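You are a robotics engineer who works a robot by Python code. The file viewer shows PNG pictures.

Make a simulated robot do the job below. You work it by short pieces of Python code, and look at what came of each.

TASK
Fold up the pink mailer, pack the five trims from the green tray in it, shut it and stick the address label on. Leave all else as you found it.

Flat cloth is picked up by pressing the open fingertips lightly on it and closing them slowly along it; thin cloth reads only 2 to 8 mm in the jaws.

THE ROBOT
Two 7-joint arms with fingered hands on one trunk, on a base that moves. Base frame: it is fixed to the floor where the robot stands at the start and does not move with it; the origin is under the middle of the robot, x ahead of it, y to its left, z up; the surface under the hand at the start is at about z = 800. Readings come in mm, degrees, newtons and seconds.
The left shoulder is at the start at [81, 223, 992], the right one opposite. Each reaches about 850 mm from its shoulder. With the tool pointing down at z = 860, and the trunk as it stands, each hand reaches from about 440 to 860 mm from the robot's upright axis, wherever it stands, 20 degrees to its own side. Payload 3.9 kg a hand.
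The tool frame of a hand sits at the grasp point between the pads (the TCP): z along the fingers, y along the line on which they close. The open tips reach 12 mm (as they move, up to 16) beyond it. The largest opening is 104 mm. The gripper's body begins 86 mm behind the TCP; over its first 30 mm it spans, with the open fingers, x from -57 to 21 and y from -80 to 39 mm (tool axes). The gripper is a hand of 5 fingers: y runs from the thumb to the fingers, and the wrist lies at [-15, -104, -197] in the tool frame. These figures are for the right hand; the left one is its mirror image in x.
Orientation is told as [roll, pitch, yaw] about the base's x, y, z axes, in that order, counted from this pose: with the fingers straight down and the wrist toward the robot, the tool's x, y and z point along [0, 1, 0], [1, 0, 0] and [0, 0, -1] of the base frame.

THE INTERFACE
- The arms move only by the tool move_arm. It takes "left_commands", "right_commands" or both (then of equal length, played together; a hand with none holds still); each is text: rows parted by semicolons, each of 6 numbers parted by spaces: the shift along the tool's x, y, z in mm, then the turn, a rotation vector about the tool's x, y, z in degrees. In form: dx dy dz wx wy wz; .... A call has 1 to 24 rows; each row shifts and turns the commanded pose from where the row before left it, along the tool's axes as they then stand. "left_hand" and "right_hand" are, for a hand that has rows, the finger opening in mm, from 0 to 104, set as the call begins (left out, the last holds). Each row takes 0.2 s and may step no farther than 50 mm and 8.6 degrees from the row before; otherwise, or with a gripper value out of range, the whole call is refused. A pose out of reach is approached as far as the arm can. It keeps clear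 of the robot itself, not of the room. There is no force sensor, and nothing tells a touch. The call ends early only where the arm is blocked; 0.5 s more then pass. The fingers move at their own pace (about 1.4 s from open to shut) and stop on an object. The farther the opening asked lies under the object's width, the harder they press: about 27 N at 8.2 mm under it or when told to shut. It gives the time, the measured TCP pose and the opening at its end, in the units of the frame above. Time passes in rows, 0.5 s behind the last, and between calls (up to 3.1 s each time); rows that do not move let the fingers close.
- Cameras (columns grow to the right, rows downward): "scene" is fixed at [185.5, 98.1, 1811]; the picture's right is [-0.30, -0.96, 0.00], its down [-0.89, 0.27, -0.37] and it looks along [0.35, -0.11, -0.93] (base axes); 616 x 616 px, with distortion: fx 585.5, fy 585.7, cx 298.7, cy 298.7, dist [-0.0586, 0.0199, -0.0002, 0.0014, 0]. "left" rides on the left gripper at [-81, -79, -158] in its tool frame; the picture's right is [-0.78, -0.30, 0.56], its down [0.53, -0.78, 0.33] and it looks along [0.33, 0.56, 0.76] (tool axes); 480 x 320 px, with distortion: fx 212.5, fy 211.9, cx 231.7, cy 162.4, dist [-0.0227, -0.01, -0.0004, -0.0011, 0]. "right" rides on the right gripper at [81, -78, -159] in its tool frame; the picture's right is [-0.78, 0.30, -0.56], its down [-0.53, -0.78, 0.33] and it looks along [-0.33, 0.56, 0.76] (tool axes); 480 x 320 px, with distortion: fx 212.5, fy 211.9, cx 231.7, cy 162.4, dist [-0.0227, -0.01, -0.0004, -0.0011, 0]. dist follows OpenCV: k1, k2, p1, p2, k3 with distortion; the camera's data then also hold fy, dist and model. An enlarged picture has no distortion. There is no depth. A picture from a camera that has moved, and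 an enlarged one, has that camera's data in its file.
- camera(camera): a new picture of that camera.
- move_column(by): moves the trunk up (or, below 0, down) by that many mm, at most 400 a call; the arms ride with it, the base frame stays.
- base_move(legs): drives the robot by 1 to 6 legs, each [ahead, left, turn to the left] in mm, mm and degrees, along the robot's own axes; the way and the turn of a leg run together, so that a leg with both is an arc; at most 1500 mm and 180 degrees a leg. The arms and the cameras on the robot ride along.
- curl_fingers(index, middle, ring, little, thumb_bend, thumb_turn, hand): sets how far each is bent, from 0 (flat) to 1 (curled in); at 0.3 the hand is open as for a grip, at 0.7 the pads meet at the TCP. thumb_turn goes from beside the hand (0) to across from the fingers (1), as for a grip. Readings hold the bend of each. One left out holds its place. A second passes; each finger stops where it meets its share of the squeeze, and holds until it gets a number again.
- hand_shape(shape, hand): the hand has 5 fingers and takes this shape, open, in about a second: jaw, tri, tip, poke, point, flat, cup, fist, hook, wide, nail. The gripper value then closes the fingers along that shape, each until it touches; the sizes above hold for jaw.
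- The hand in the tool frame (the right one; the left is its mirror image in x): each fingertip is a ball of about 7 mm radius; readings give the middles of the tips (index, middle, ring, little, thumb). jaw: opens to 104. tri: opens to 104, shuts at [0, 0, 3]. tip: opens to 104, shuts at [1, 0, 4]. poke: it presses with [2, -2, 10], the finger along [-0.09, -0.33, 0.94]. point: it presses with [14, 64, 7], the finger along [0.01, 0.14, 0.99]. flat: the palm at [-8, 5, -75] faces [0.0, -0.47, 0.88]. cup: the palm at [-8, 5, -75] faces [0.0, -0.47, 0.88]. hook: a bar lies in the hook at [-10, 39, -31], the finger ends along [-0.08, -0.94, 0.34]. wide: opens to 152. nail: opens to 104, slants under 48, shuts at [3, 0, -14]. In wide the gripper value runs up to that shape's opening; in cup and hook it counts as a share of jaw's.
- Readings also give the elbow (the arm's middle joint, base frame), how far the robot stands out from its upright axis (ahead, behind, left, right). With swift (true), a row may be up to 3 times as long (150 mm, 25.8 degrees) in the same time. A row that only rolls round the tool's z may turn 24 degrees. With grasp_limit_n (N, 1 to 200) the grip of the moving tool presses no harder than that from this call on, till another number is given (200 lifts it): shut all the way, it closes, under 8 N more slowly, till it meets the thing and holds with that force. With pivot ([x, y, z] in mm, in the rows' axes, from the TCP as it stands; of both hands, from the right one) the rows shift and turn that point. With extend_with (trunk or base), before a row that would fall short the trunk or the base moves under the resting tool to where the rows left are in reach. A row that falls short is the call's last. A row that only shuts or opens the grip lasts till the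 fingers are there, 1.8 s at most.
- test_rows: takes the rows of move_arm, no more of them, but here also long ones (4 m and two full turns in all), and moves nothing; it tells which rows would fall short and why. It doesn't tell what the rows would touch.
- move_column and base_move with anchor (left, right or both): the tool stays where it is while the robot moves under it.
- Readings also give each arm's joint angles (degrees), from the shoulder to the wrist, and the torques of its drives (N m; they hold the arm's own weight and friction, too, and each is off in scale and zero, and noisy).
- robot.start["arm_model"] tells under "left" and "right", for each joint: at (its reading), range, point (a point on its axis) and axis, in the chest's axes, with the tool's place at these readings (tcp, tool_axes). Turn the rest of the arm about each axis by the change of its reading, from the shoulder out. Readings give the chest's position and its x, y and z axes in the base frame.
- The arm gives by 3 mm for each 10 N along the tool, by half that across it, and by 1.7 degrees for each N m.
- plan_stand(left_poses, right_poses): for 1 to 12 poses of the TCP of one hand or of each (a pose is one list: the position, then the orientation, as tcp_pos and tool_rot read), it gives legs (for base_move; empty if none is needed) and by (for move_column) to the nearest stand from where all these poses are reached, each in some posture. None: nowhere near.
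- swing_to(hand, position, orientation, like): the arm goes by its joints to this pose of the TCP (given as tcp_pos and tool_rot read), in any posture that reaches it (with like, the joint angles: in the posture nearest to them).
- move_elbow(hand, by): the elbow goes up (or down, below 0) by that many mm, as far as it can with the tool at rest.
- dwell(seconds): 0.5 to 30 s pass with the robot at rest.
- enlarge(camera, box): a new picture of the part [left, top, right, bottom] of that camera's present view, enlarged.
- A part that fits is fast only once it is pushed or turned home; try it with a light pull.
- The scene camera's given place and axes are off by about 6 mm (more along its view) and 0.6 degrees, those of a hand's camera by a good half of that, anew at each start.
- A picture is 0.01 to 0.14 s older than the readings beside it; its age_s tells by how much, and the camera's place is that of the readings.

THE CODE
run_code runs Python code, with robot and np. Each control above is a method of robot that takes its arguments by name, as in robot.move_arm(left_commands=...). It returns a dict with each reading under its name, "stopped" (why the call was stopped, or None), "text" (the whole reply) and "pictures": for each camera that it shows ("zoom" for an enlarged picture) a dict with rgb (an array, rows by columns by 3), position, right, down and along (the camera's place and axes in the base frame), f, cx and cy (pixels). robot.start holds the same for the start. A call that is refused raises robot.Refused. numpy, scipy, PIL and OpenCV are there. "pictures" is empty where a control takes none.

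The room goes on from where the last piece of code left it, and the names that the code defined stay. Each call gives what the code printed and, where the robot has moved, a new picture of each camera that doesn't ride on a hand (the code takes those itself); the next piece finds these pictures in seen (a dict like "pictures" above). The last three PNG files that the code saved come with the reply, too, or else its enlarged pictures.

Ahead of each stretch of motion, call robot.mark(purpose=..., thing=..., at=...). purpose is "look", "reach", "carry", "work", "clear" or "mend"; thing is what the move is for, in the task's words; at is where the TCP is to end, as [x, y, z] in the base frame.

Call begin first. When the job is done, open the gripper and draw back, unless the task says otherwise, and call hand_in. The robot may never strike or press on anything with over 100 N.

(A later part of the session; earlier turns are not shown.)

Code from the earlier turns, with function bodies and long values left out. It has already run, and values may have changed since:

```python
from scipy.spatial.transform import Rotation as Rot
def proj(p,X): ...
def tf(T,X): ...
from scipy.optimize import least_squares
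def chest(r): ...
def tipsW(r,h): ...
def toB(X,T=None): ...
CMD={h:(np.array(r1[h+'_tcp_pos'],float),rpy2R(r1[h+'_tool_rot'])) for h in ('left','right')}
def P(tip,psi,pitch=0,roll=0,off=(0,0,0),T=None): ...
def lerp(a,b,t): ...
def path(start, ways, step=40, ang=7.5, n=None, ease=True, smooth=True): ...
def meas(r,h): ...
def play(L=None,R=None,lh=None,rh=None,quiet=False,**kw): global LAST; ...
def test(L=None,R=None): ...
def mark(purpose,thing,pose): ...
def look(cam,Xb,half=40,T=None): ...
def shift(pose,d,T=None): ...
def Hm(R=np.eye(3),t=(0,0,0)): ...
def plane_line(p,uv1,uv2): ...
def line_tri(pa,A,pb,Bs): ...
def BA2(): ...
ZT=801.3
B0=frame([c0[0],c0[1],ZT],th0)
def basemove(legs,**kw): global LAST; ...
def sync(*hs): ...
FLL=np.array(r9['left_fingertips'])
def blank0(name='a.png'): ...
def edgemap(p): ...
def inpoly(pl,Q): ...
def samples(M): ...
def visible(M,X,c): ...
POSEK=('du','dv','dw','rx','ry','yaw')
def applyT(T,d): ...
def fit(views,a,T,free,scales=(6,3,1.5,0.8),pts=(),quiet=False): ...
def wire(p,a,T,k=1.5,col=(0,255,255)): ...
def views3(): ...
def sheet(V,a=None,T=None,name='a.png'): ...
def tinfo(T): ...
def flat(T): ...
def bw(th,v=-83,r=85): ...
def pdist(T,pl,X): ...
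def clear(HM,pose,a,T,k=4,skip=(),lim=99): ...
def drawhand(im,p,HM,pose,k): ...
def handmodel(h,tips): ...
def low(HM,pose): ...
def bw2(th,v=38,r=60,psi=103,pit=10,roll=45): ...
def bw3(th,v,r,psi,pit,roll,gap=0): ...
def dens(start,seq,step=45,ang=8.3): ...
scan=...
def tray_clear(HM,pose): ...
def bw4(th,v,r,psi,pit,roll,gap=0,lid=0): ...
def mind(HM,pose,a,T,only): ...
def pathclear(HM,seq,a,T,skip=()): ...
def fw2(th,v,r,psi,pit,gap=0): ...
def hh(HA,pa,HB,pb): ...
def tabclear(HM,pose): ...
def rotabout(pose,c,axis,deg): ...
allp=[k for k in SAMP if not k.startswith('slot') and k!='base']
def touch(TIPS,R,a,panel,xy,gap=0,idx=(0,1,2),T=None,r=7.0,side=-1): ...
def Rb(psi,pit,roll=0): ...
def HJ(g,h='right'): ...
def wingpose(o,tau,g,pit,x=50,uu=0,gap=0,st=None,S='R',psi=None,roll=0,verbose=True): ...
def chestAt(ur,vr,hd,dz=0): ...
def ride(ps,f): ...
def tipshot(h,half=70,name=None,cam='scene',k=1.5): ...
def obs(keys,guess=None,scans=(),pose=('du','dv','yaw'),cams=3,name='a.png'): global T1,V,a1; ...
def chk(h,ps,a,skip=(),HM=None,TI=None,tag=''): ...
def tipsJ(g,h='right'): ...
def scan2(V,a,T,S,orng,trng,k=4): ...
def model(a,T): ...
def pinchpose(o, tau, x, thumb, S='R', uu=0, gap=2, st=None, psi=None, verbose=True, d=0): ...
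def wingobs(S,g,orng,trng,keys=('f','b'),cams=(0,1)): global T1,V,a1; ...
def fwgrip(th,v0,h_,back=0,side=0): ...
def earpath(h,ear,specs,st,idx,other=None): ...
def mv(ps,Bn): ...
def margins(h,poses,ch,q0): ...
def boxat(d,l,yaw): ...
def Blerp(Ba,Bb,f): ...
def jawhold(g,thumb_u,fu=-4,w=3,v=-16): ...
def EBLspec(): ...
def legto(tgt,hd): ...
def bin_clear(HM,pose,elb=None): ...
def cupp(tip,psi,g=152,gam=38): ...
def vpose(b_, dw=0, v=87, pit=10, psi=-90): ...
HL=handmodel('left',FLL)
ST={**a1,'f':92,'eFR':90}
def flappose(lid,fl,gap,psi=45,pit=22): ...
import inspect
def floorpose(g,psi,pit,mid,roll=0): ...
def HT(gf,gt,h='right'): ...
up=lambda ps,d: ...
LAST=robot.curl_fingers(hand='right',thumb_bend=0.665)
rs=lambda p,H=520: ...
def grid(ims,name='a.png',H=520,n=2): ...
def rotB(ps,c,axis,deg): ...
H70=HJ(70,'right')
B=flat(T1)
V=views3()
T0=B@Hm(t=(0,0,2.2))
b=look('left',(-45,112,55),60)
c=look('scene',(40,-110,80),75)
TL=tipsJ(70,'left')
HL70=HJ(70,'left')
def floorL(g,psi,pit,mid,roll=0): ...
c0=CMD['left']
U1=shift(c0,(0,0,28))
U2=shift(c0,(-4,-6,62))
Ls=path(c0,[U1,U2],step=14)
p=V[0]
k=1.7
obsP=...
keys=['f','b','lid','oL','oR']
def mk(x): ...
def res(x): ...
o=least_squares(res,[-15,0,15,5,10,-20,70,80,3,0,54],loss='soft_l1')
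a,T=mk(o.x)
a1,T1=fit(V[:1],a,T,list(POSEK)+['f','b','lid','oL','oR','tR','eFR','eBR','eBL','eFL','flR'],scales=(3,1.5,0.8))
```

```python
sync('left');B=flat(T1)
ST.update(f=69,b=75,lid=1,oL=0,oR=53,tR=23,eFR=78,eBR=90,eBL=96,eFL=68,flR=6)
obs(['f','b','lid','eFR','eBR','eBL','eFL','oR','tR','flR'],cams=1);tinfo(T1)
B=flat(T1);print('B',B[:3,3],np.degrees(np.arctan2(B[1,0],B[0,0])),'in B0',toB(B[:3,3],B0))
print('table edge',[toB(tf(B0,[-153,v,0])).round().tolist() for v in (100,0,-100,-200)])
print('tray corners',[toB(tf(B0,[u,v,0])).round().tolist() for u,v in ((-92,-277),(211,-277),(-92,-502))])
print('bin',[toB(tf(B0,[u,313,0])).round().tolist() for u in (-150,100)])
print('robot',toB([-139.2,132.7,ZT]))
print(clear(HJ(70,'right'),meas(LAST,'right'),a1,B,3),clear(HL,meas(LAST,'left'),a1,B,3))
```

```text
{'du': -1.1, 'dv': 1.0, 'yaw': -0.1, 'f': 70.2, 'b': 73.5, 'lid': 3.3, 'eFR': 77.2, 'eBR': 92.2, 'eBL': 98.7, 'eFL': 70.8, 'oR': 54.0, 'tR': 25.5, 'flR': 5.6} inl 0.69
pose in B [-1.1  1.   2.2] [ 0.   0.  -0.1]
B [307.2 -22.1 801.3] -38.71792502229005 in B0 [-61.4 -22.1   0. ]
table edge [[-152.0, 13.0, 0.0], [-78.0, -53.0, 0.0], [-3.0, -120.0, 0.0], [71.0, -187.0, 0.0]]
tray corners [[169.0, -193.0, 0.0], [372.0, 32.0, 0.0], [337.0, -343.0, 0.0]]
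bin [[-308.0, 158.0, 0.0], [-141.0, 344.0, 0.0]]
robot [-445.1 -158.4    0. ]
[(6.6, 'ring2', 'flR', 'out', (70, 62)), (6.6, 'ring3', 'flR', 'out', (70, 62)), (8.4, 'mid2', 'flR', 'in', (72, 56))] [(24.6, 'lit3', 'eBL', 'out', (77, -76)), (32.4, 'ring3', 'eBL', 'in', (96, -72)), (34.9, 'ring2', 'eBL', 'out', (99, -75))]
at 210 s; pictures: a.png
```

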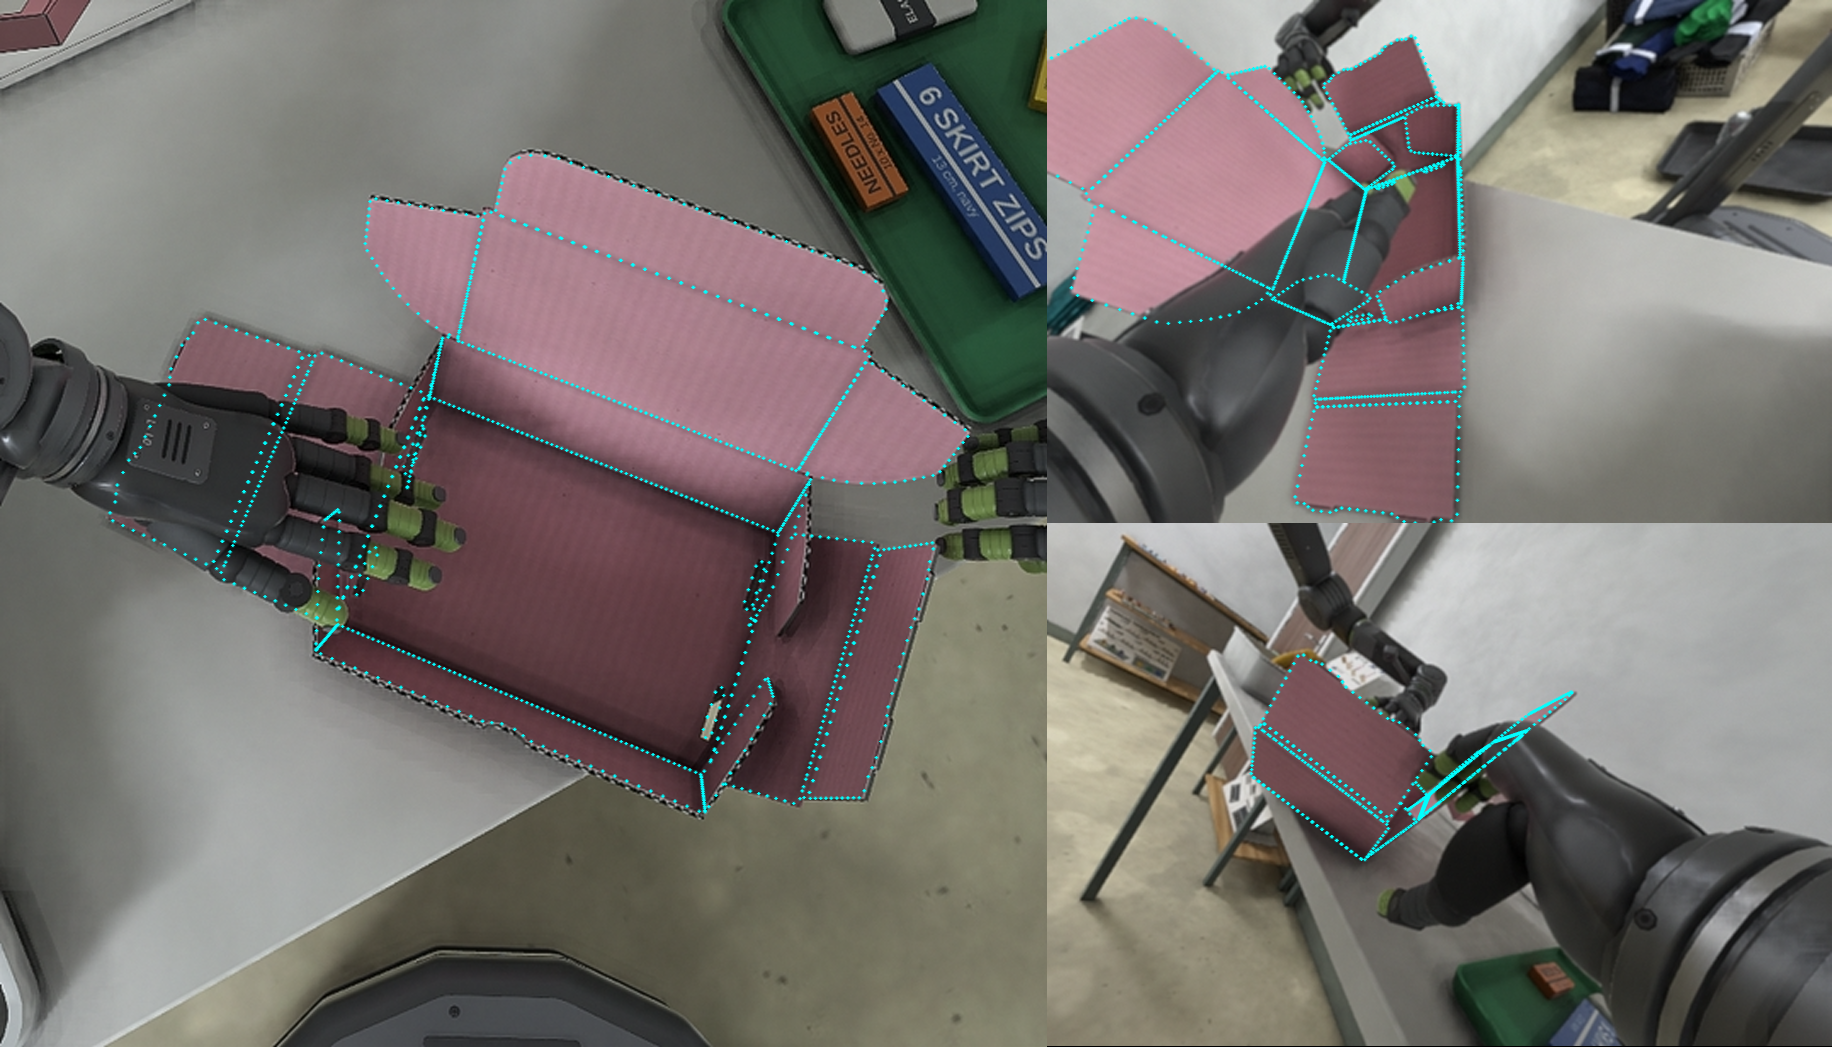

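```python
ST.update({k:a1[k] for k in ('f','b','lid','eFR','eBR','eBL','eFL','oR','tR','flR')})
PS,PI=-6,-29
Lf=floorL(70,PS,PI,[-38,52,8])
print(toB(Lf[0]+TL@Lf[1].T).round().astype(int).tolist(),[c[:3] for c in clear(HL70,Lf,ST,B,3,skip=('base',))],margins('left',[Lf],chest(LAST),LAST['left_joint angles']))
for g in (50,45,40,35,30):
    ps=floorL(g,PS,PI,[-38,52,8]);H_=HJ(g,'left');print(g,toB(ps[0]+tipsJ(g,'left')[4]@ps[1].T).round(),[(f_,mind(H_,ps,{**ST,'f':f_},B,['f'])[:2]) for f_ in (86,90,92)],mind(H_,ps,{**ST,'f':90},B,['eFL','eBL']))
La=shift(Lf,(-2,0,92))
c0=CMD['left'];Ls=path(c0,[shift(lerp(c0,La,0.45),(0,0,25)),La],step=40)
for ps in Ls: print(toB(ps[0]+FLL[[1,4]]@ps[1].T).round().astype(int).tolist(),[c[:3] for c in clear(HL,ps,ST,B,1)],bin_clear(HL,ps))
print([c[:3] for c in clear(HJ(104,'left'),La,ST,B,2)])
dB=np.array([23,26,0.]);Bn=B@Hm(t=dB)
HLm=HJ(38,'left');pl=h3c=shift(floorL(38,PS,PI,[-38,52,3.5]),dB)
W0=shift(wingpose(54,25,70,46,x=48,gap=16),(dB[0],0,0))
r0_=CMD['right'];Rs=path(r0_,[shift(r0_,(-5,-28,0)),W0],step=22)
for ps in Rs: print(toB(ps[0]+tipsJ(70,'right')[[1,4]]@ps[1].T).round().astype(int).tolist(),[c[:3] for c in clear(H70,ps,ST,B,1)],tray_clear(H70,ps))
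print(margins('right',Rs,chest(LAST),LAST['right_joint angles']));test(Ls,Rs)
```

```text
[[-39, 35, 9], [-38, 52, 8], [-33, 68, 11], [-25, 82, 26], [-112, 49, 51]] [(6.6, 'th3', 'f'), (7.8, 'th2', 'f'), (18.0, 'thenar', 'f')] [34]
50 [-95.  47.  41.] [(86, (2.7, 'th2')), (90, (5.8, 'th2')), (92, (7.1, 'thenar'))] (15.3, 'lit1', 'eBL')
45 [-91.  46.  38.] [(86, (-1.2, 'th2')), (90, (2.1, 'th2')), (92, (3.8, 'th2'))] (14.2, 'lit1', 'eBL')
40 [-86.  46.  36.] [(86, (-5.2, 'th2')), (90, (-1.5, 'th2')), (92, (0.1, 'th2'))] (13.3, 'lit1', 'eBL')
35 [-82.  46.  33.] [(86, (-9.2, 'th2')), (90, (-5.0, 'th2')), (92, (-3.7, 'th2'))] (12.4, 'lit1', 'eBL')
30 [-78.  45.  31.] [(86, (-9.4, 'th2')), (90, (-8.6, 'th2')), (92, (-7.3, 'th2'))] (11.7, 'lit1', 'eBL')
[[-12, 57, 100], [-73, 89, 132]] [(26.3, 'lit3', 'eBL')] 138.8
[[-2, 51, 104], [-65, 74, 140]] [(30.4, 'lit3', 'eBL')] 156.0
[[6, 46, 108], [-57, 60, 147]] [(35.6, 'lit3', 'eBL')] 171.8
[[13, 42, 112], [-50, 48, 155]] [(41.5, 'lit3', 'eBL')] 187.3
[[19, 40, 113], [-42, 36, 159]] [(46.1, 'lit3', 'eBL')] 201.9
[[24, 39, 109], [-34, 26, 156]] [(44.7, 'lit3', 'eBL')] 212.9
[[27, 39, 103], [-27, 17, 152]] [(42.9, 'ring3', 'eBL')] 223.4
[[29, 40, 99], [-20, 10, 148]] [(39.7, 'ring3', 'eBL')] 234.2
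[[29, 41, 94], [-14, 3, 143]] [(37.0, 'ring3', 'eBL')] 245.0
[[28, 43, 91], [-9, -2, 139]] [(34.8, 'ring3', 'eBL')] 253.6
[[27, 44, 90], [-7, -4, 137]] [(34.1, 'ring3', 'eBL')] 256.5
[(50.5, 'ring3', 'eBL'), (51.0, 'ring2', 'eBL')]
54 25 70 46 tips [[-0.0, -183.0, 105.0], [-11.0, -243.0, 45.0]] inner (10.2, 'mid2') outer (46.2, 'mid3', 'sR') oth (66.8, 'idx3', 'eFR') tab (101.0, 'th3') hh 160.5
[[84, -182, 105], [94, -242, 45]] [(16.4, 'ring2', 'flR')] None
[[75, -196, 105], [83, -256, 45]] [(24.7, 'mid2', 'iR')] None
[[60, -192, 105], [62, -254, 45]] [(19.7, 'mid2', 'iR')] None
[[44, -188, 105], [41, -250, 45]] [(15.4, 'mid2', 'iR')] None
[[29, -185, 105], [20, -245, 45]] [(11.6, 'mid2', 'iR')] None
[[23, -183, 105], [12, -243, 45]] [(10.1, 'mid2', 'iR')] None
[21, 22, 29, 36, 42, 43]
every row is in reach
left fingertips at the last pose, as now bent (base frame): [[337.0, -16.0, 900.0], [356.0, -3.0, 890.0], [365.0, 18.0, 896.0], [374.0, 41.0, 920.0], [300.0, -19.0, 938.0]]
right fingertips at the last pose, as now bent (base frame): [[198.0, -169.0, 909.0], [212.0, -179.0, 909.0], [223.0, -192.0, 912.0], [228.0, -208.0, 919.0], [165.0, -219.0, 848.0]]
at 210 s; pictures: scene
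```

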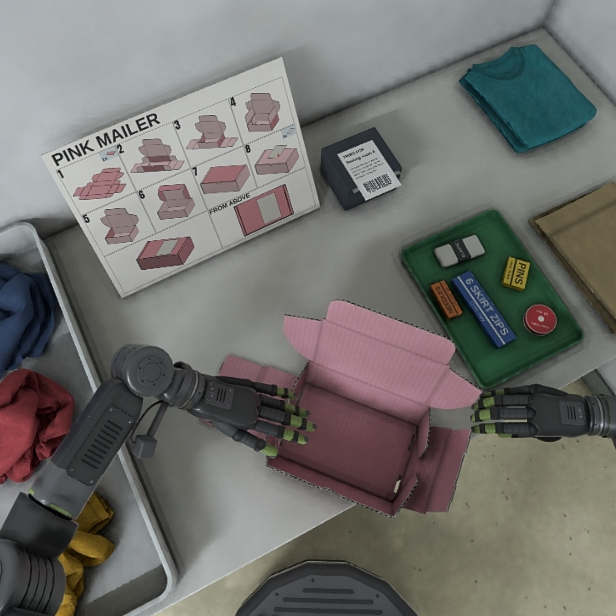

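```python
mark('mend','floor and front wall of the pink mailer',shift(Lf,(0,0,-5)))
Rs=path(r0_,[shift(r0_,(-5,-28,0)),W0],n=len(Ls))
play(Ls,Rs)
LAST=robot.hand_shape(shape='jaw',hand='left')
Lfd=shift(Lf,(0,0,-5))
D=path(La,[shift(Lf,(-1,0,25)),Lfd],step=22)
print([clear(HL70,ps,ST,B,1)[0][:3] for ps in D])
play(L=D,lh=70)
obs(['f','b','lid'],cams=1);tinfo(T1)
```

```text
t 213.5 stopped None
  left tcpB [-75.4  43.8 122.7] err [ 0.3 -0.9 -1.2] [ 0.2 -0.1  0.1] gap 0.3 idx [19.7 22.9 97.2] mid [27.6 43.9 87.9] thb [ -8.3  -4.  135.7] 
    q [78.7, 26.5, -80.9, 99.3, 73.3, -89.4, 44.8] tq [16.65, 1.44, 7.44, 0.28, -0.12, 0.14, -0.08]
  right tcpB [  12.7 -215.7   80.4] err [ 0.7 -0.6  2.7] [0.4 0.2 0.1] gap 69.2 idx [   7.  -183.6  108. ] mid [  23.9 -183.4  108.2] thb [  12.4 -243.6   47.7] 
    q [7.5, 52.3, -18.0, 93.9, 137.5, -55.5, -92.2] tq [8.5, 8.67, 5.74, 4.8, 0.97, 0.06, 0.08]
[(48.2, 'lit3', 'eFL'), (38.4, 'lit3', 'eFL'), (27.1, 'th3', 'f'), (14.8, 'th3', 'f'), (2.4, 'mid3', 'base'), (-5.4, 'mid3', 'base')]
t 216.2 stopped None
  left tcpB [-72.1  43.9  30.7] err [ 1.7 -0.8  3.8] [-0.6 -0.6  0.1] gap 69.0 idx [-40.6  35.    8.4] mid [-37.   51.3   8.4] thb [-111.3   48.    48. ] 
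    q [69.8, 25.4, -85.0, 94.0, 64.1, -80.3, 42.8] tq [10.53, 1.76, 3.48, 0.22, 0.17, -0.41, -0.07]
{'du': -0.2, 'dv': 0.3, 'yaw': -0.0, 'f': 70.2, 'b': 73.3, 'lid': 3.1} inl 0.72
pose in B [-0.2  0.3  2.2] [ 0.  0. -0.]
at 216 s; pictures: scene, a.png
```

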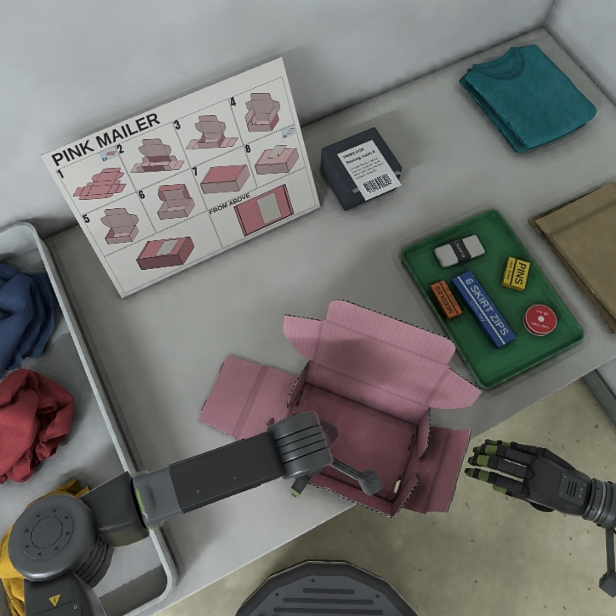

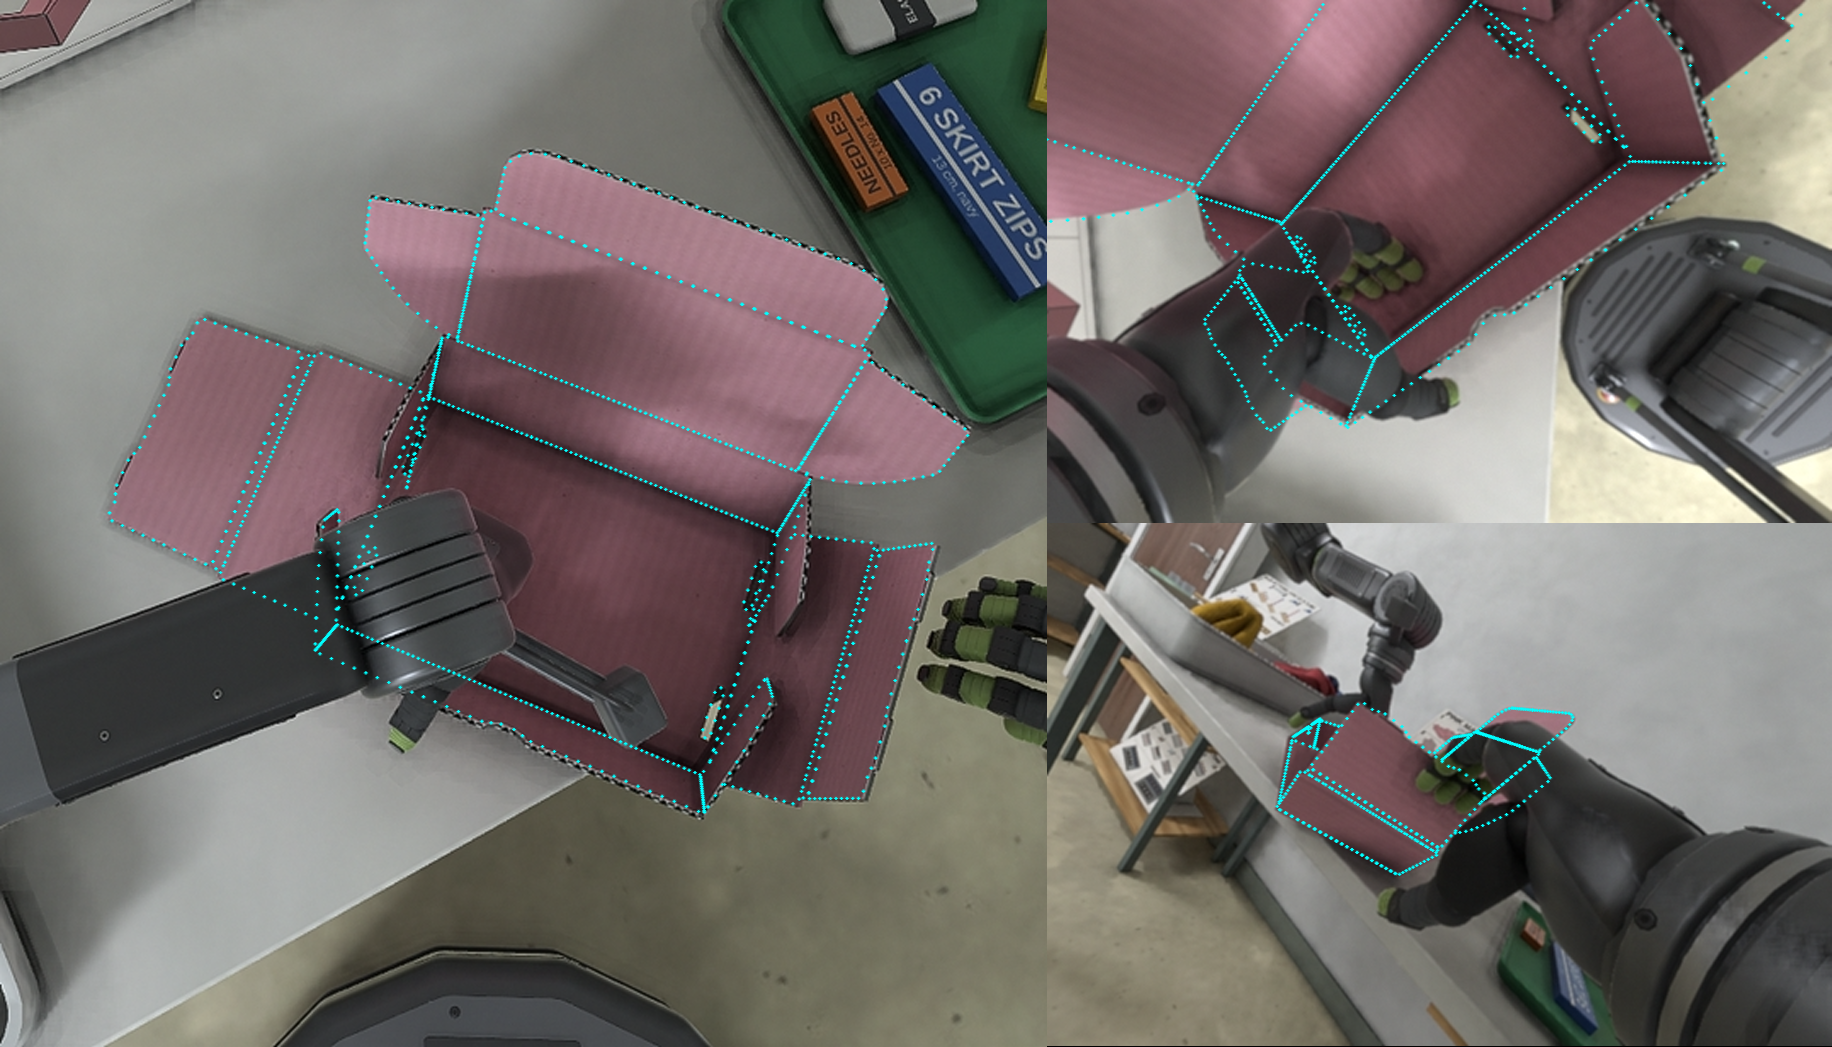

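```python
sync('right')
L40=floorL(40,PS,PI,[-38,52,3]);L40d=shift(L40,dB)
Ls=[lerp(Lfd,L40,0.5),L40]+path(L40,[L40d],n=4)
mark('work','front wall of the pink mailer',L40d)
play(L=Ls,lh=40)
B=Bn.copy();ST.update(f=90,eBL=82,eFR=84)
obs(['f','b','lid','eFR','eBR','oR','tR'],scans=[('f',range(76,98,2))],cams=2);tinfo(T1)
```

```text
t 217.9 stopped None
  left tcpB [-37.1  68.5  19. ] err [ 0.6 -0.8 -0.6] [ 0.1 -0.2  0. ] gap 19.3 idx [-30.4  61.3  12.1] mid [-25.4  77.7   9.2] thb [-52.4  69.3  24.9] 
    q [71.1, 23.1, -85.6, 83.5, 66.8, -77.5, 35.1] tq [17.58, 1.2, 6.69, 0.87, -0.16, 0.01, -0.02]
f [(-41, 90), (-43, 92), (-53, 96)]
{'du': 1.0, 'dv': -11.0, 'yaw': -5.8, 'f': 93.4, 'b': 70.1, 'lid': 4.0, 'eFR': 87.5, 'eBR': 99.6, 'oR': 51.3, 'tR': 82.8} inl 0.54
pose in B [  1.  -11.    2.2] [ 0.   0.  -5.8]
at 218 s; pictures: scene, a.png
```

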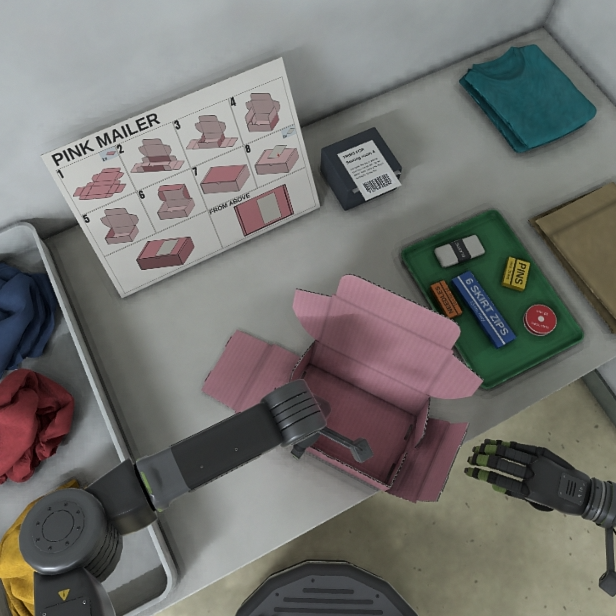

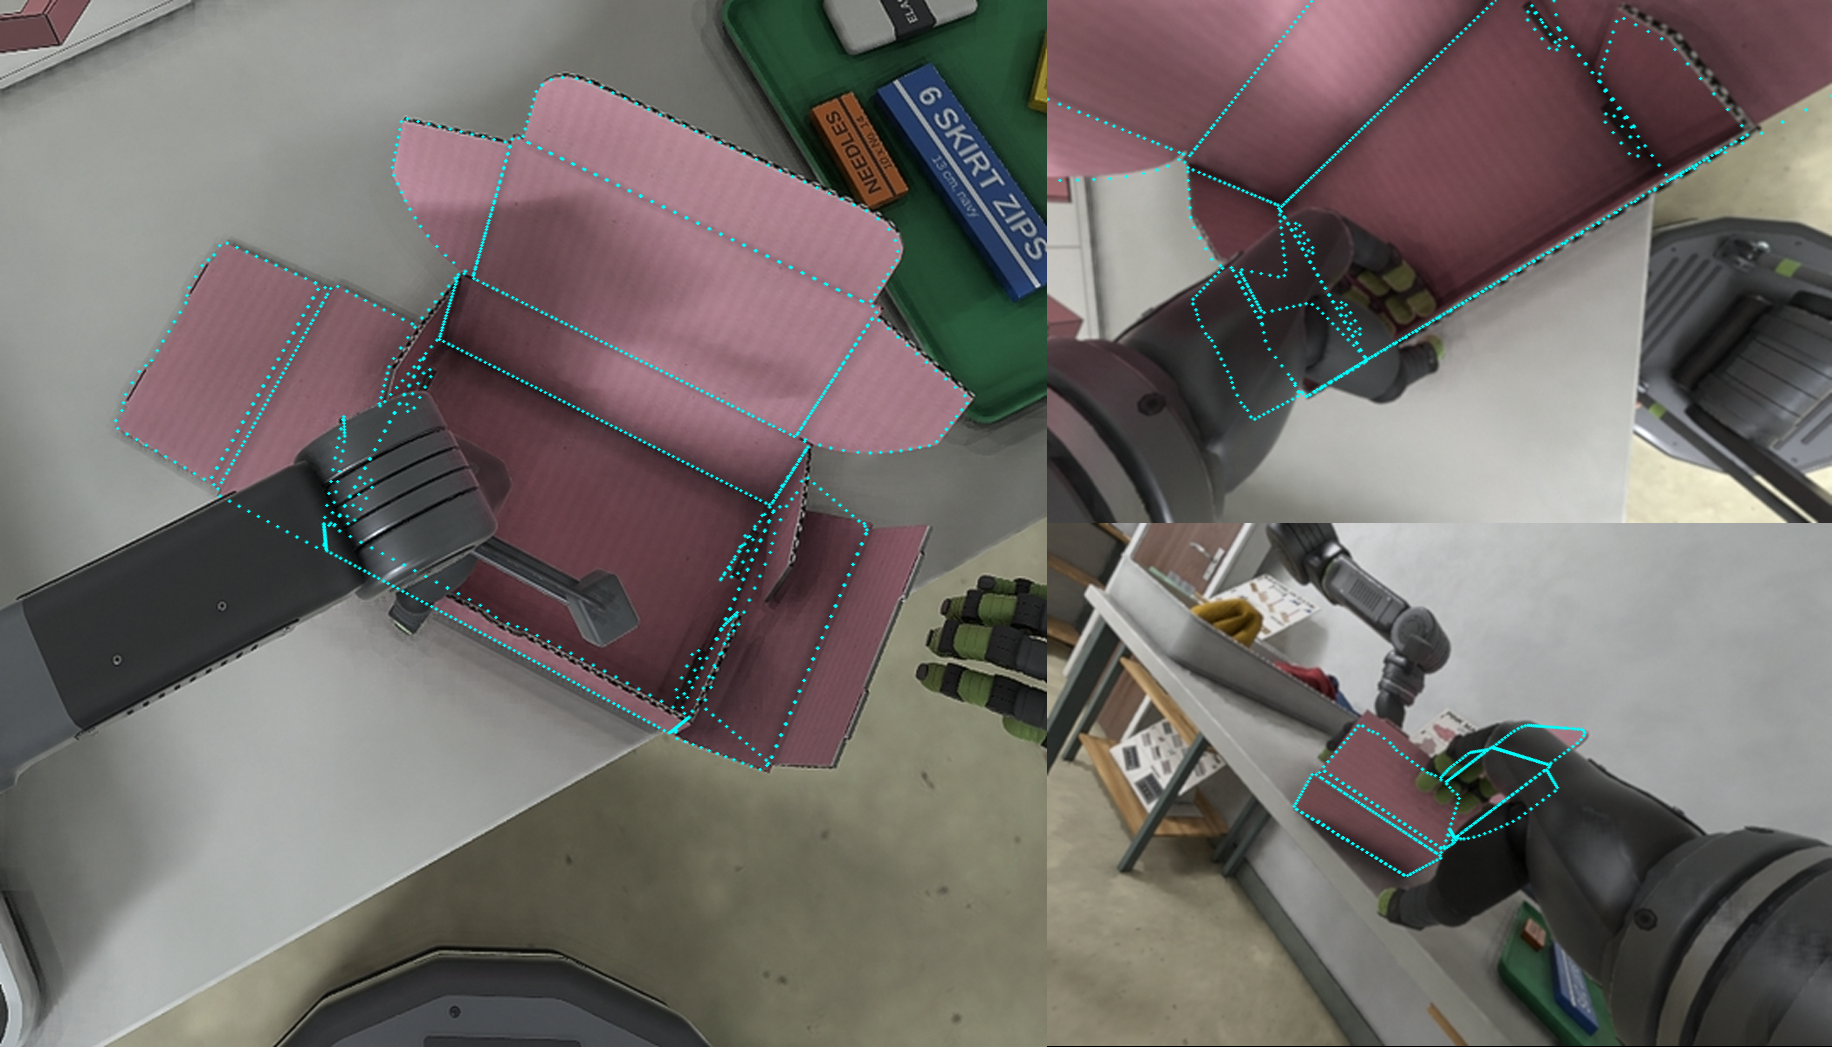

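```python
B=flat(T1);rr=robot.camera(camera='left');print(rr.keys());print(rr['text'][:900])
ST.update(f=92,b=72,lid=3,oR=53,tR=25,eFR=87,eBR=92)
obs(['f','b','lid','eFR','eBR','oR'],scans=[('f',range(76,98,2))],cams=2);tinfo(T1)
```

```text
dict_keys(['stopped', 'text', 'taken', 'pictures'])
taken
f [(374, 96), (374, 94), (367, 92)]
{'du': 0.1, 'dv': -1.7, 'yaw': 0.2, 'f': 92.4, 'b': 70.3, 'lid': 3.6, 'eFR': 89.3, 'eBR': 99.3, 'oR': 53.1} inl 0.57
pose in B [ 0.1 -1.7  2.2] [0.  0.  0.2]
at 218 s; pictures: a.png
```

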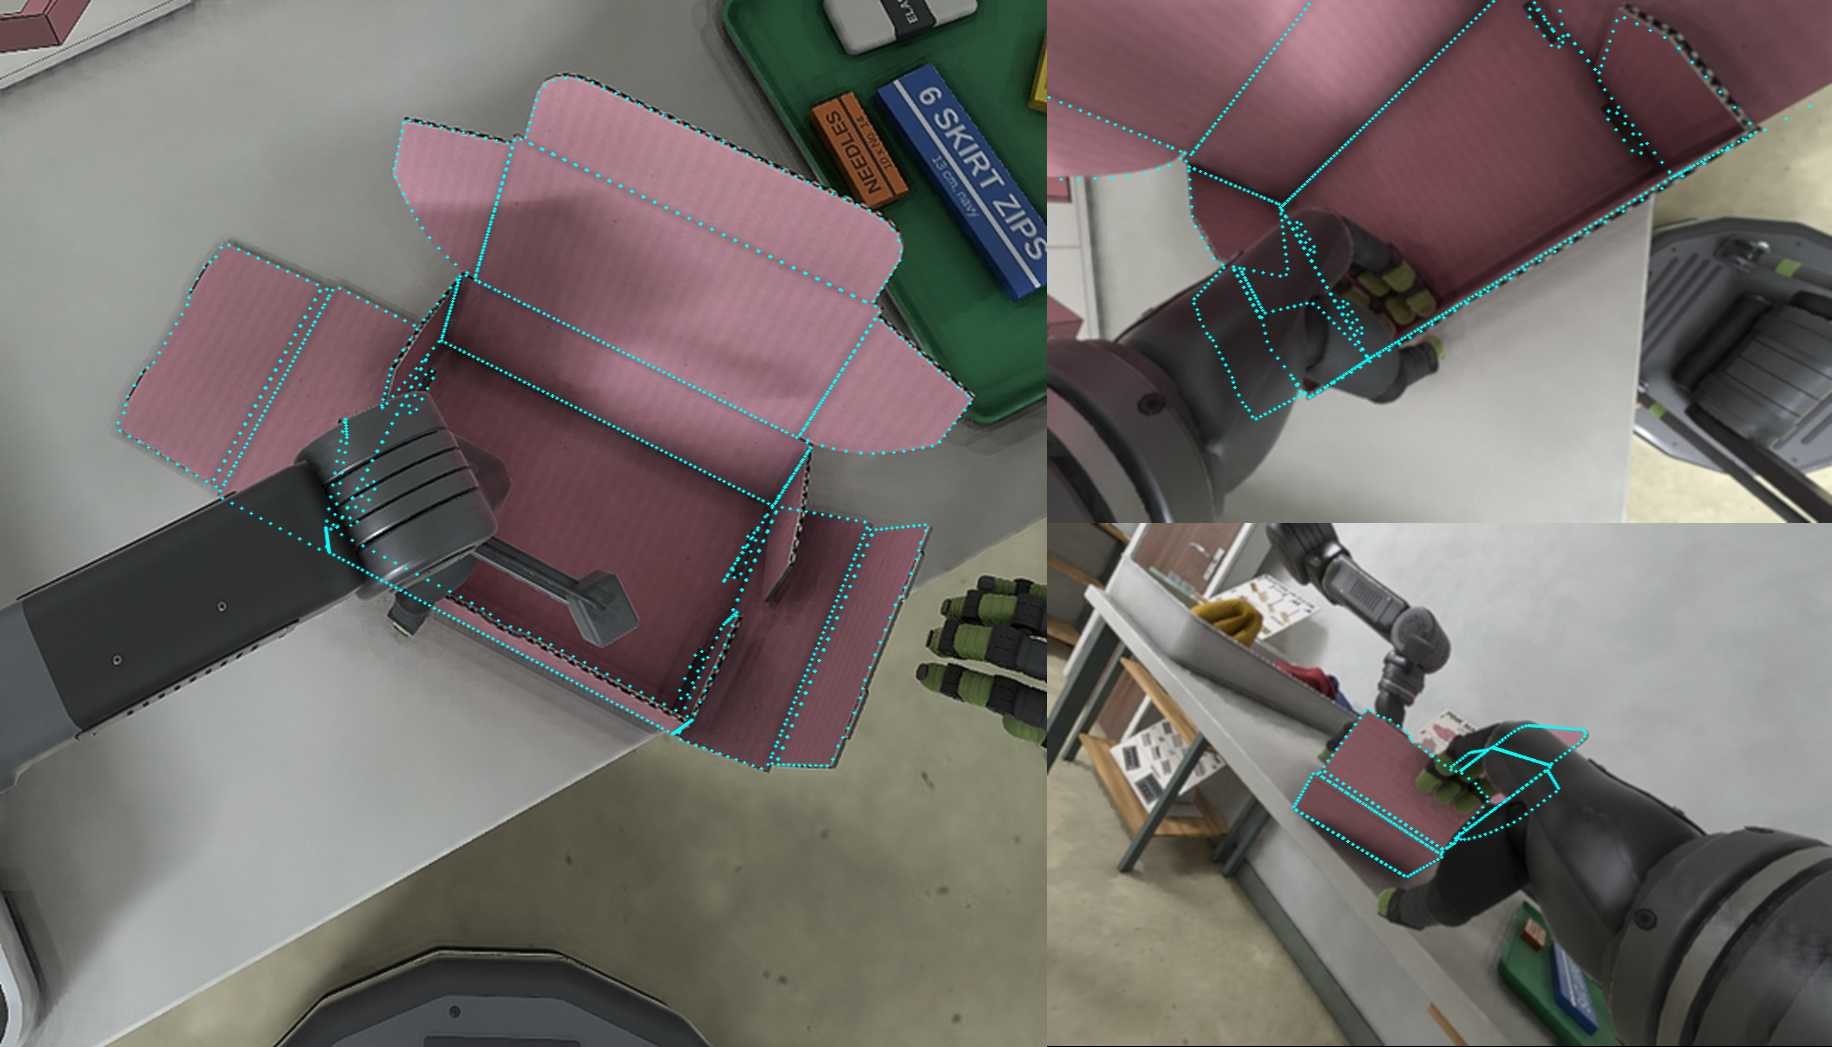

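```python
for i in range(3):
    LAST=robot.dwell(seconds=0.6);print(LAST['time_s'],LAST['left_finger_gap'],LAST['left_bend'],toB(tipsW(LAST,'left')).round(1).tolist(),((meas(LAST,'left')[0]-CMD['left'][0])@B[:3,:3]).round(1))
obs(['f','b','lid','eFR','oR'],cams=1);tinfo(T1)
```

```text
218.6 14.2 [0.69, 0.67, 0.7, 0.7, 0.61, 1.0] [[-60.1, 40.7, 11.3], [-57.9, 58.1, 10.3], [-60.0, 75.1, 15.0], [-52.4, 90.0, 24.6], [-84.4, 46.2, 25.6]] [ 1.1 -0.9 -0.4]
219.2 14.0 [0.69, 0.67, 0.7, 0.7, 0.62, 1.0] [[-60.2, 40.7, 11.3], [-58.0, 58.1, 10.3], [-60.2, 75.1, 15.0], [-52.6, 90.0, 24.6], [-85.0, 47.4, 25.9]] [ 1.  -0.9 -0.4]
219.8 14.0 [0.69, 0.67, 0.7, 0.7, 0.62, 1.0] [[-60.2, 40.7, 11.3], [-58.0, 58.1, 10.3], [-60.2, 75.1, 15.0], [-52.6, 90.0, 24.6], [-85.0, 47.4, 25.9]] [ 1.  -0.9 -0.4]
{'du': 0.0, 'dv': -1.6, 'yaw': 0.2, 'f': 91.6, 'b': 70.2, 'lid': 3.3, 'eFR': 89.0, 'oR': 53.0} inl 0.69
pose in B [ 0.  -1.6  2.2] [0.  0.  0.2]
at 220 s; pictures: scene, a.png
```

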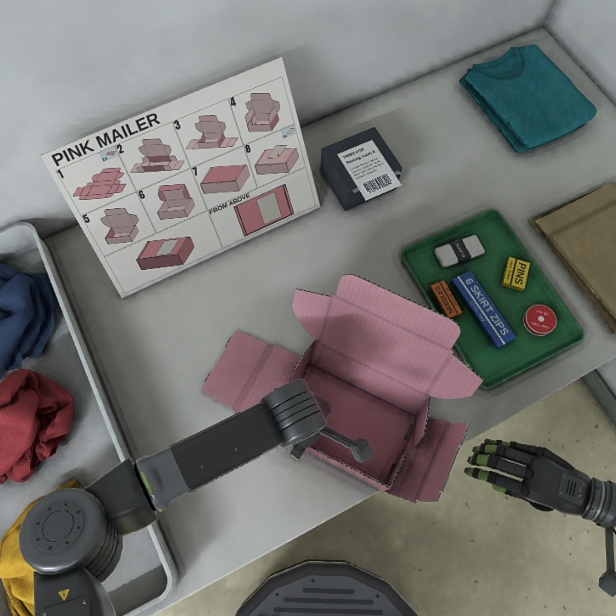

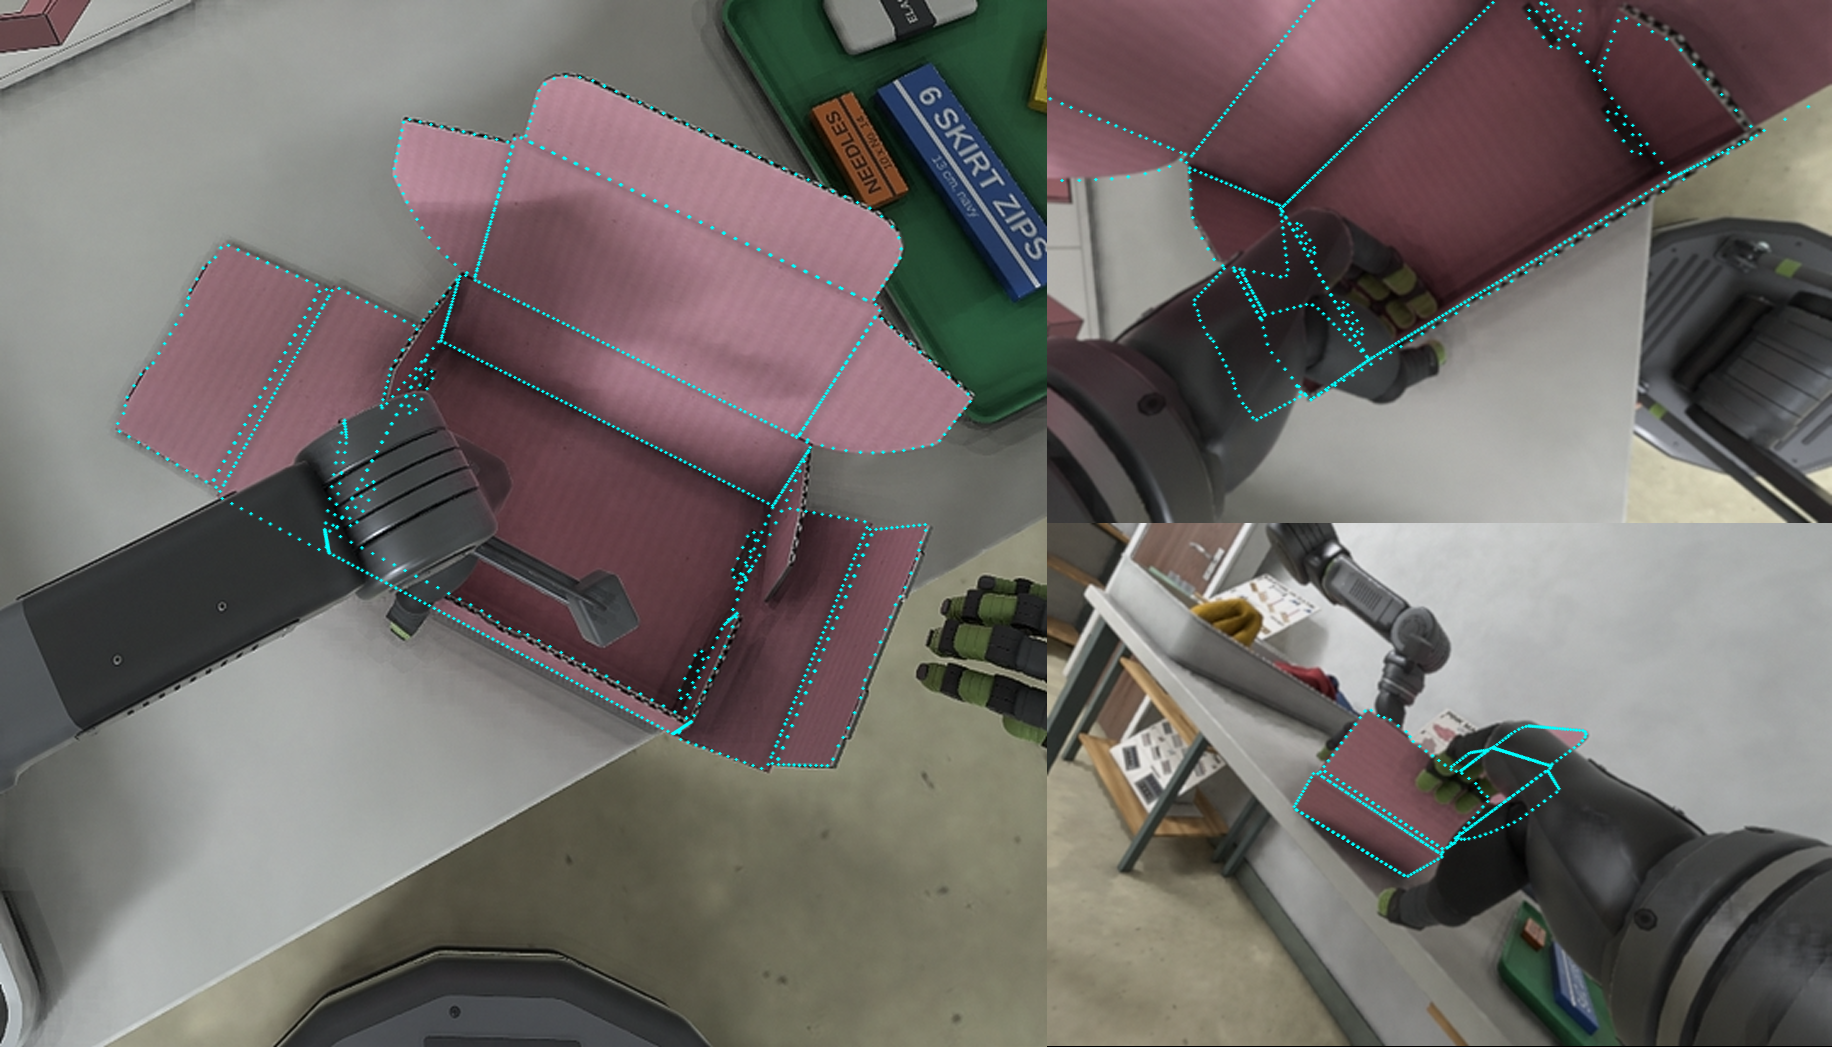

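```python
B=flat(T1);ST.update(f=91.5,b=70,lid=3,oR=53,tR=25,eFR=89,eBR=92)
HLm=handmodel('left',LAST['left_fingertips']);pl=h3c=meas(LAST,'left');HL_=HL;HL=HLm
G=55;UU=4
def pinchfix(o,tau,x,vth,g,S='R',uu=0,gap=0,verbose=True,st=None):
    h='right' if S=='R' else 'left';sg=-1 if S=='R' else 1;st=ST if st is None else st;psi=-sg*90
    a={**st,'o'+S:o,'t'+S:tau};Tp=model(a,B)['i'+S][0];F=toB(tf(Tp,[x,0,-(7.9+gap)]));F[0]=uu;TI=tipsJ(g,h)
    o_=least_squares(lambda z:[F[1]+(Rb(psi,z[0])@(TI[4]-TI[1])@B[:3,:3])[1]-sg*vth],[30.],bounds=(0.1,80));pit=o_.x[0]
    R=Rb(psi,pit);ps=(tf(B,F)-R@TI[1],R);H_=HJ(g,h)
    if verbose: print(o,tau,'pit %.0f'%pit,'tips',toB(ps[0]+TI[[1,4]]@R.T).round().tolist(),'inner',mind(H_,ps,a,B,['i'+S])[:2],'outer',mind(H_,ps,a,B,['o'+S,'s'+S]),'oth',mind(H_,ps,a,B,[k for k in allp+['base'] if k not in('i'+S,'o'+S,'s'+S,'eF'+S,'eB'+S)]),'tab',tabclear(H_,ps)[0],'hh',hh(H_,ps,HLm,pl)[0])
    return ps
K=[wingpose(53,25,G,40,x=50,uu=UU,gap=10),wingpose(66,27,G,40,x=50,uu=UU,gap=2),wingpose(80,32,G,40,x=50,uu=UU,gap=1),wingpose(89,45,G,40,x=49,uu=UU,gap=0)]
for tau,x,vth in ((65,48,122),(80,48,121),(95,48,120),(110,48,119),(120,48,119)): K.append(pinchfix(90,tau,x,vth,G,uu=UU))
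for tau,x,th in ((135,48,(120,32)),(155,48,(120,28)),(178,46,(118,24))): pinchpose(90,tau,x,th,uu=UU,gap=0)
print(margins('right',K,chest(LAST),LAST['right_joint angles']));print([tray_clear(HJ(G,'right'),k) for k in K])
```

```text
53 25 55 40 tips [[4.0, -180.0, 107.0], [-7.0, -234.0, 63.0]] inner (-0.5, 'mid2') outer (45.7, 'mid3', 'sR') oth (70.7, 'lit3', 'flR') tab (91.8, 'th3') hh 141.8
66 27 55 40 tips [[4.0, -146.0, 120.0], [-7.0, -201.0, 76.0]] inner (-3.8, 'mid2') outer (43.6, 'mid3', 'sR') oth (62.0, 'mid3', 'eBR') tab (83.4, 'th3') hh 108.8
80 32 55 40 tips [[4.0, -115.0, 125.0], [-7.0, -170.0, 82.0]] inner (-0.3, 'mid2') outer (42.8, 'th3', 'sR') oth (53.3, 'mid3', 'eBR') tab (77.8, 'th3') hh 81.7
89 45 55 40 tips [[4.0, -95.0, 124.0], [-7.0, -150.0, 80.0]] inner (0.5, 'mid3') outer (34.0, 'th3', 'sR') oth (42.3, 'th3', 'eFR') tab (73.2, 'th3') hh 67.0
90 65 pit 36 tips [[4.0, -64.0, 102.0], [-7.0, -122.0, 63.0]] inner (0.5, 'mid3') outer (6.1, 'th3', 'oR') oth (54.7, 'th3', 'f') tab 55.5 hh 58.5
90 80 pit 27 tips [[4.0, -58.0, 91.0], [-7.0, -121.0, 60.0]] inner (0.5, 'mid3') outer (5.1, 'th3', 'oR') oth (51.2, 'idx3', 'f') tab 53.0 hh 60.7
90 95 pit 23 tips [[4.0, -55.0, 78.0], [-7.0, -120.0, 52.0]] inner (0.5, 'mid3') outer (4.1, 'th3', 'oR') oth (44.5, 'th3', 'base') tab 45.1 hh 65.2
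90 110 pit 25 tips [[4.0, -55.0, 64.0], [-7.0, -119.0, 36.0]] inner (0.5, 'mid3') outer (3.1, 'th3', 'oR') oth (28.7, 'th3', 'base') tab 28.9 hh 66.3
90 120 pit 29 tips [[4.0, -57.0, 56.0], [-7.0, -119.0, 23.0]] inner (0.5, 'mid3') outer (3.1, 'th3', 'oR') oth (16.8, 'th3', 'base') tab 16.1 hh 68.8
90 135 g 44 pit 13 tips [[4.0, -63.0, 44.0], [-7.0, -120.0, 32.0]] inner (0.5, 'mid3') outer (4.1, 'th3', 'oR') oth (25.3, 'th3', 'base') tab 25.0 hh 66.0
90 155 g 31 pit 5 tips [[4.0, -74.0, 31.0], [-7.0, -120.0, 28.0]] inner (0.5, 'mid3') outer (4.1, 'th3', 'oR') oth (21.6, 'th3', 'base') tab 21.0 hh 68.6
90 178 g 11 pit 2 tips [[4.0, -92.0, 24.0], [-7.0, -118.0, 24.0]] inner (0.5, 'idx3') outer (2.1, 'th3', 'oR') oth (15.5, 'mid3', 'base') tab 17.0 hh 81.9
[37, 36, 36, 37, 40, 39, 39, 41, 43]
[None, None, None, None, None, None, None, None, None]
at 220 s; pictures: none, as the robot has not moved
```

```python
K=[wingpose(53,25,G,50,x=46,uu=UU,gap=10),wingpose(66,27,G,50,x=46,uu=UU,gap=1),wingpose(79,33,G,47,x=47,uu=UU,gap=0.5),wingpose(88,46,G,42,x=48,uu=UU,gap=0),pinchfix(90,65,48,124,G,uu=UU),pinchfix(90,82,48,122,G,uu=UU)]
Ra=path(CMD['right'],[K[0]],step=25,ease=False);Rb_=path(K[0],K[1:],step=13,ang=4)
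Rs=Ra+Rb_;print(len(Ra),len(Rb_),[clear(HJ(G,'right'),p_,ST,B,1)[0][:3] for p_ in Ra])
Lp=shift(CMD['left'],(0,0,-3.5));Ls=path(CMD['left'],[Lp],n=2)
mark('work','right side wing of the pink mailer',K[-1])
rpre=LAST
play(Ls,Rs,rh=G)
print(LAST['left_bend'],LAST['right_bend'])
ST.update(oR=90,tR=82)
obs(['f','b','lid','oR','tR'],scans=[('oR',range(70,116,2)),('tR',range(40,120,3)),('oR',range(70,116,2))],cams=2);tinfo(T1)
```

```text
53 25 55 50 tips [[4.0, -179.0, 103.0], [-7.0, -225.0, 50.0]] inner (2.4, 'mid2') outer (42.0, 'mid3', 'sR') oth (71.8, 'lit3', 'flR') tab (78.0, 'th3') hh 146.4
66 27 55 50 tips [[4.0, -145.0, 116.0], [-7.0, -191.0, 63.0]] inner (-2.4, 'mid2') outer (39.5, 'mid3', 'sR') oth (58.6, 'mid3', 'eBR') tab (68.4, 'th3') hh 113.0
79 33 55 47 tips [[4.0, -118.0, 122.0], [-7.0, -167.0, 72.0]] inner (0.4, 'mid2') outer (37.7, 'th3', 'sR') oth (50.8, 'ring3', 'eBR') tab (67.9, 'th3') hh 87.9
88 46 55 42 tips [[4.0, -98.0, 123.0], [-7.0, -151.0, 77.0]] inner (0.5, 'mid3') outer (33.2, 'th3', 'sR') oth (42.1, 'th3', 'eFR') tab (70.7, 'th3') hh 70.5
90 65 pit 33 tips [[4.0, -64.0, 102.0], [-7.0, -124.0, 66.0]] inner (0.5, 'mid3') outer (8.1, 'th3', 'oR') oth (55.2, 'th3', 'f') tab 58.6 hh 57.2
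90 82 pit 24 tips [[4.0, -57.0, 89.0], [-7.0, -122.0, 62.0]] inner (0.5, 'mid3') outer (6.1, 'th3', 'oR') oth (50.6, 'idx3', 'f') tab 54.9 hh 59.4
2 13 [(13.1, 'mid2', 'iR'), (2.4, 'mid2', 'iR')]
t 223.3 stopped None
  left tcpB [-66.5  49.   17.5] err [ 0.1 -0.7  1.4] [-0.  -0.3  0. ] gap 14.4 idx [-60.9  42.7   9.6] mid [-57.3  60.1   8.6] thb [-85.7  49.4  24.2] 
    q [70.9, 23.0, -85.7, 83.2, 66.6, -77.2, 34.9] tq [15.64, 0.48, 5.82, 0.71, 0.27, -0.26, -0.03]
  right tcpB [ -5.4 -89.3  81.4] err [1.6 1.3 2.9] [ 0.1 -0.6 -0.3] gap 54.1 idx [-11.1 -55.6  91.7] mid [  6.3 -58.7  93. ] thb [  -5.2 -119.4   64.3] 
    q [46.8, 50.3, -62.8, 106.0, 86.8, -30.3, -29.6] tq [11.64, 3.65, 5.22, 2.27, -0.19, 0.61, -0.06]
[0.69, 0.67, 0.7, 0.7, 0.62, 1.0] [0.49, 0.51, 0.49, 0.49, 0.49, 1.0]
oR [(361, 90), (324, 88), (309, 86)]
tR [(361, 82), (360, 85), (359, 79)]
oR [(361, 90), (324, 88), (309, 86)]
{'du': 0.0, 'dv': 1.6, 'yaw': -0.1, 'f': 92.2, 'b': 69.3, 'lid': 3.9, 'oR': 88.7, 'tR': 82.9} inl 0.51
pose in B [0.  1.6 2.2] [ 0.   0.  -0.1]
at 223 s; pictures: scene, a.png
```

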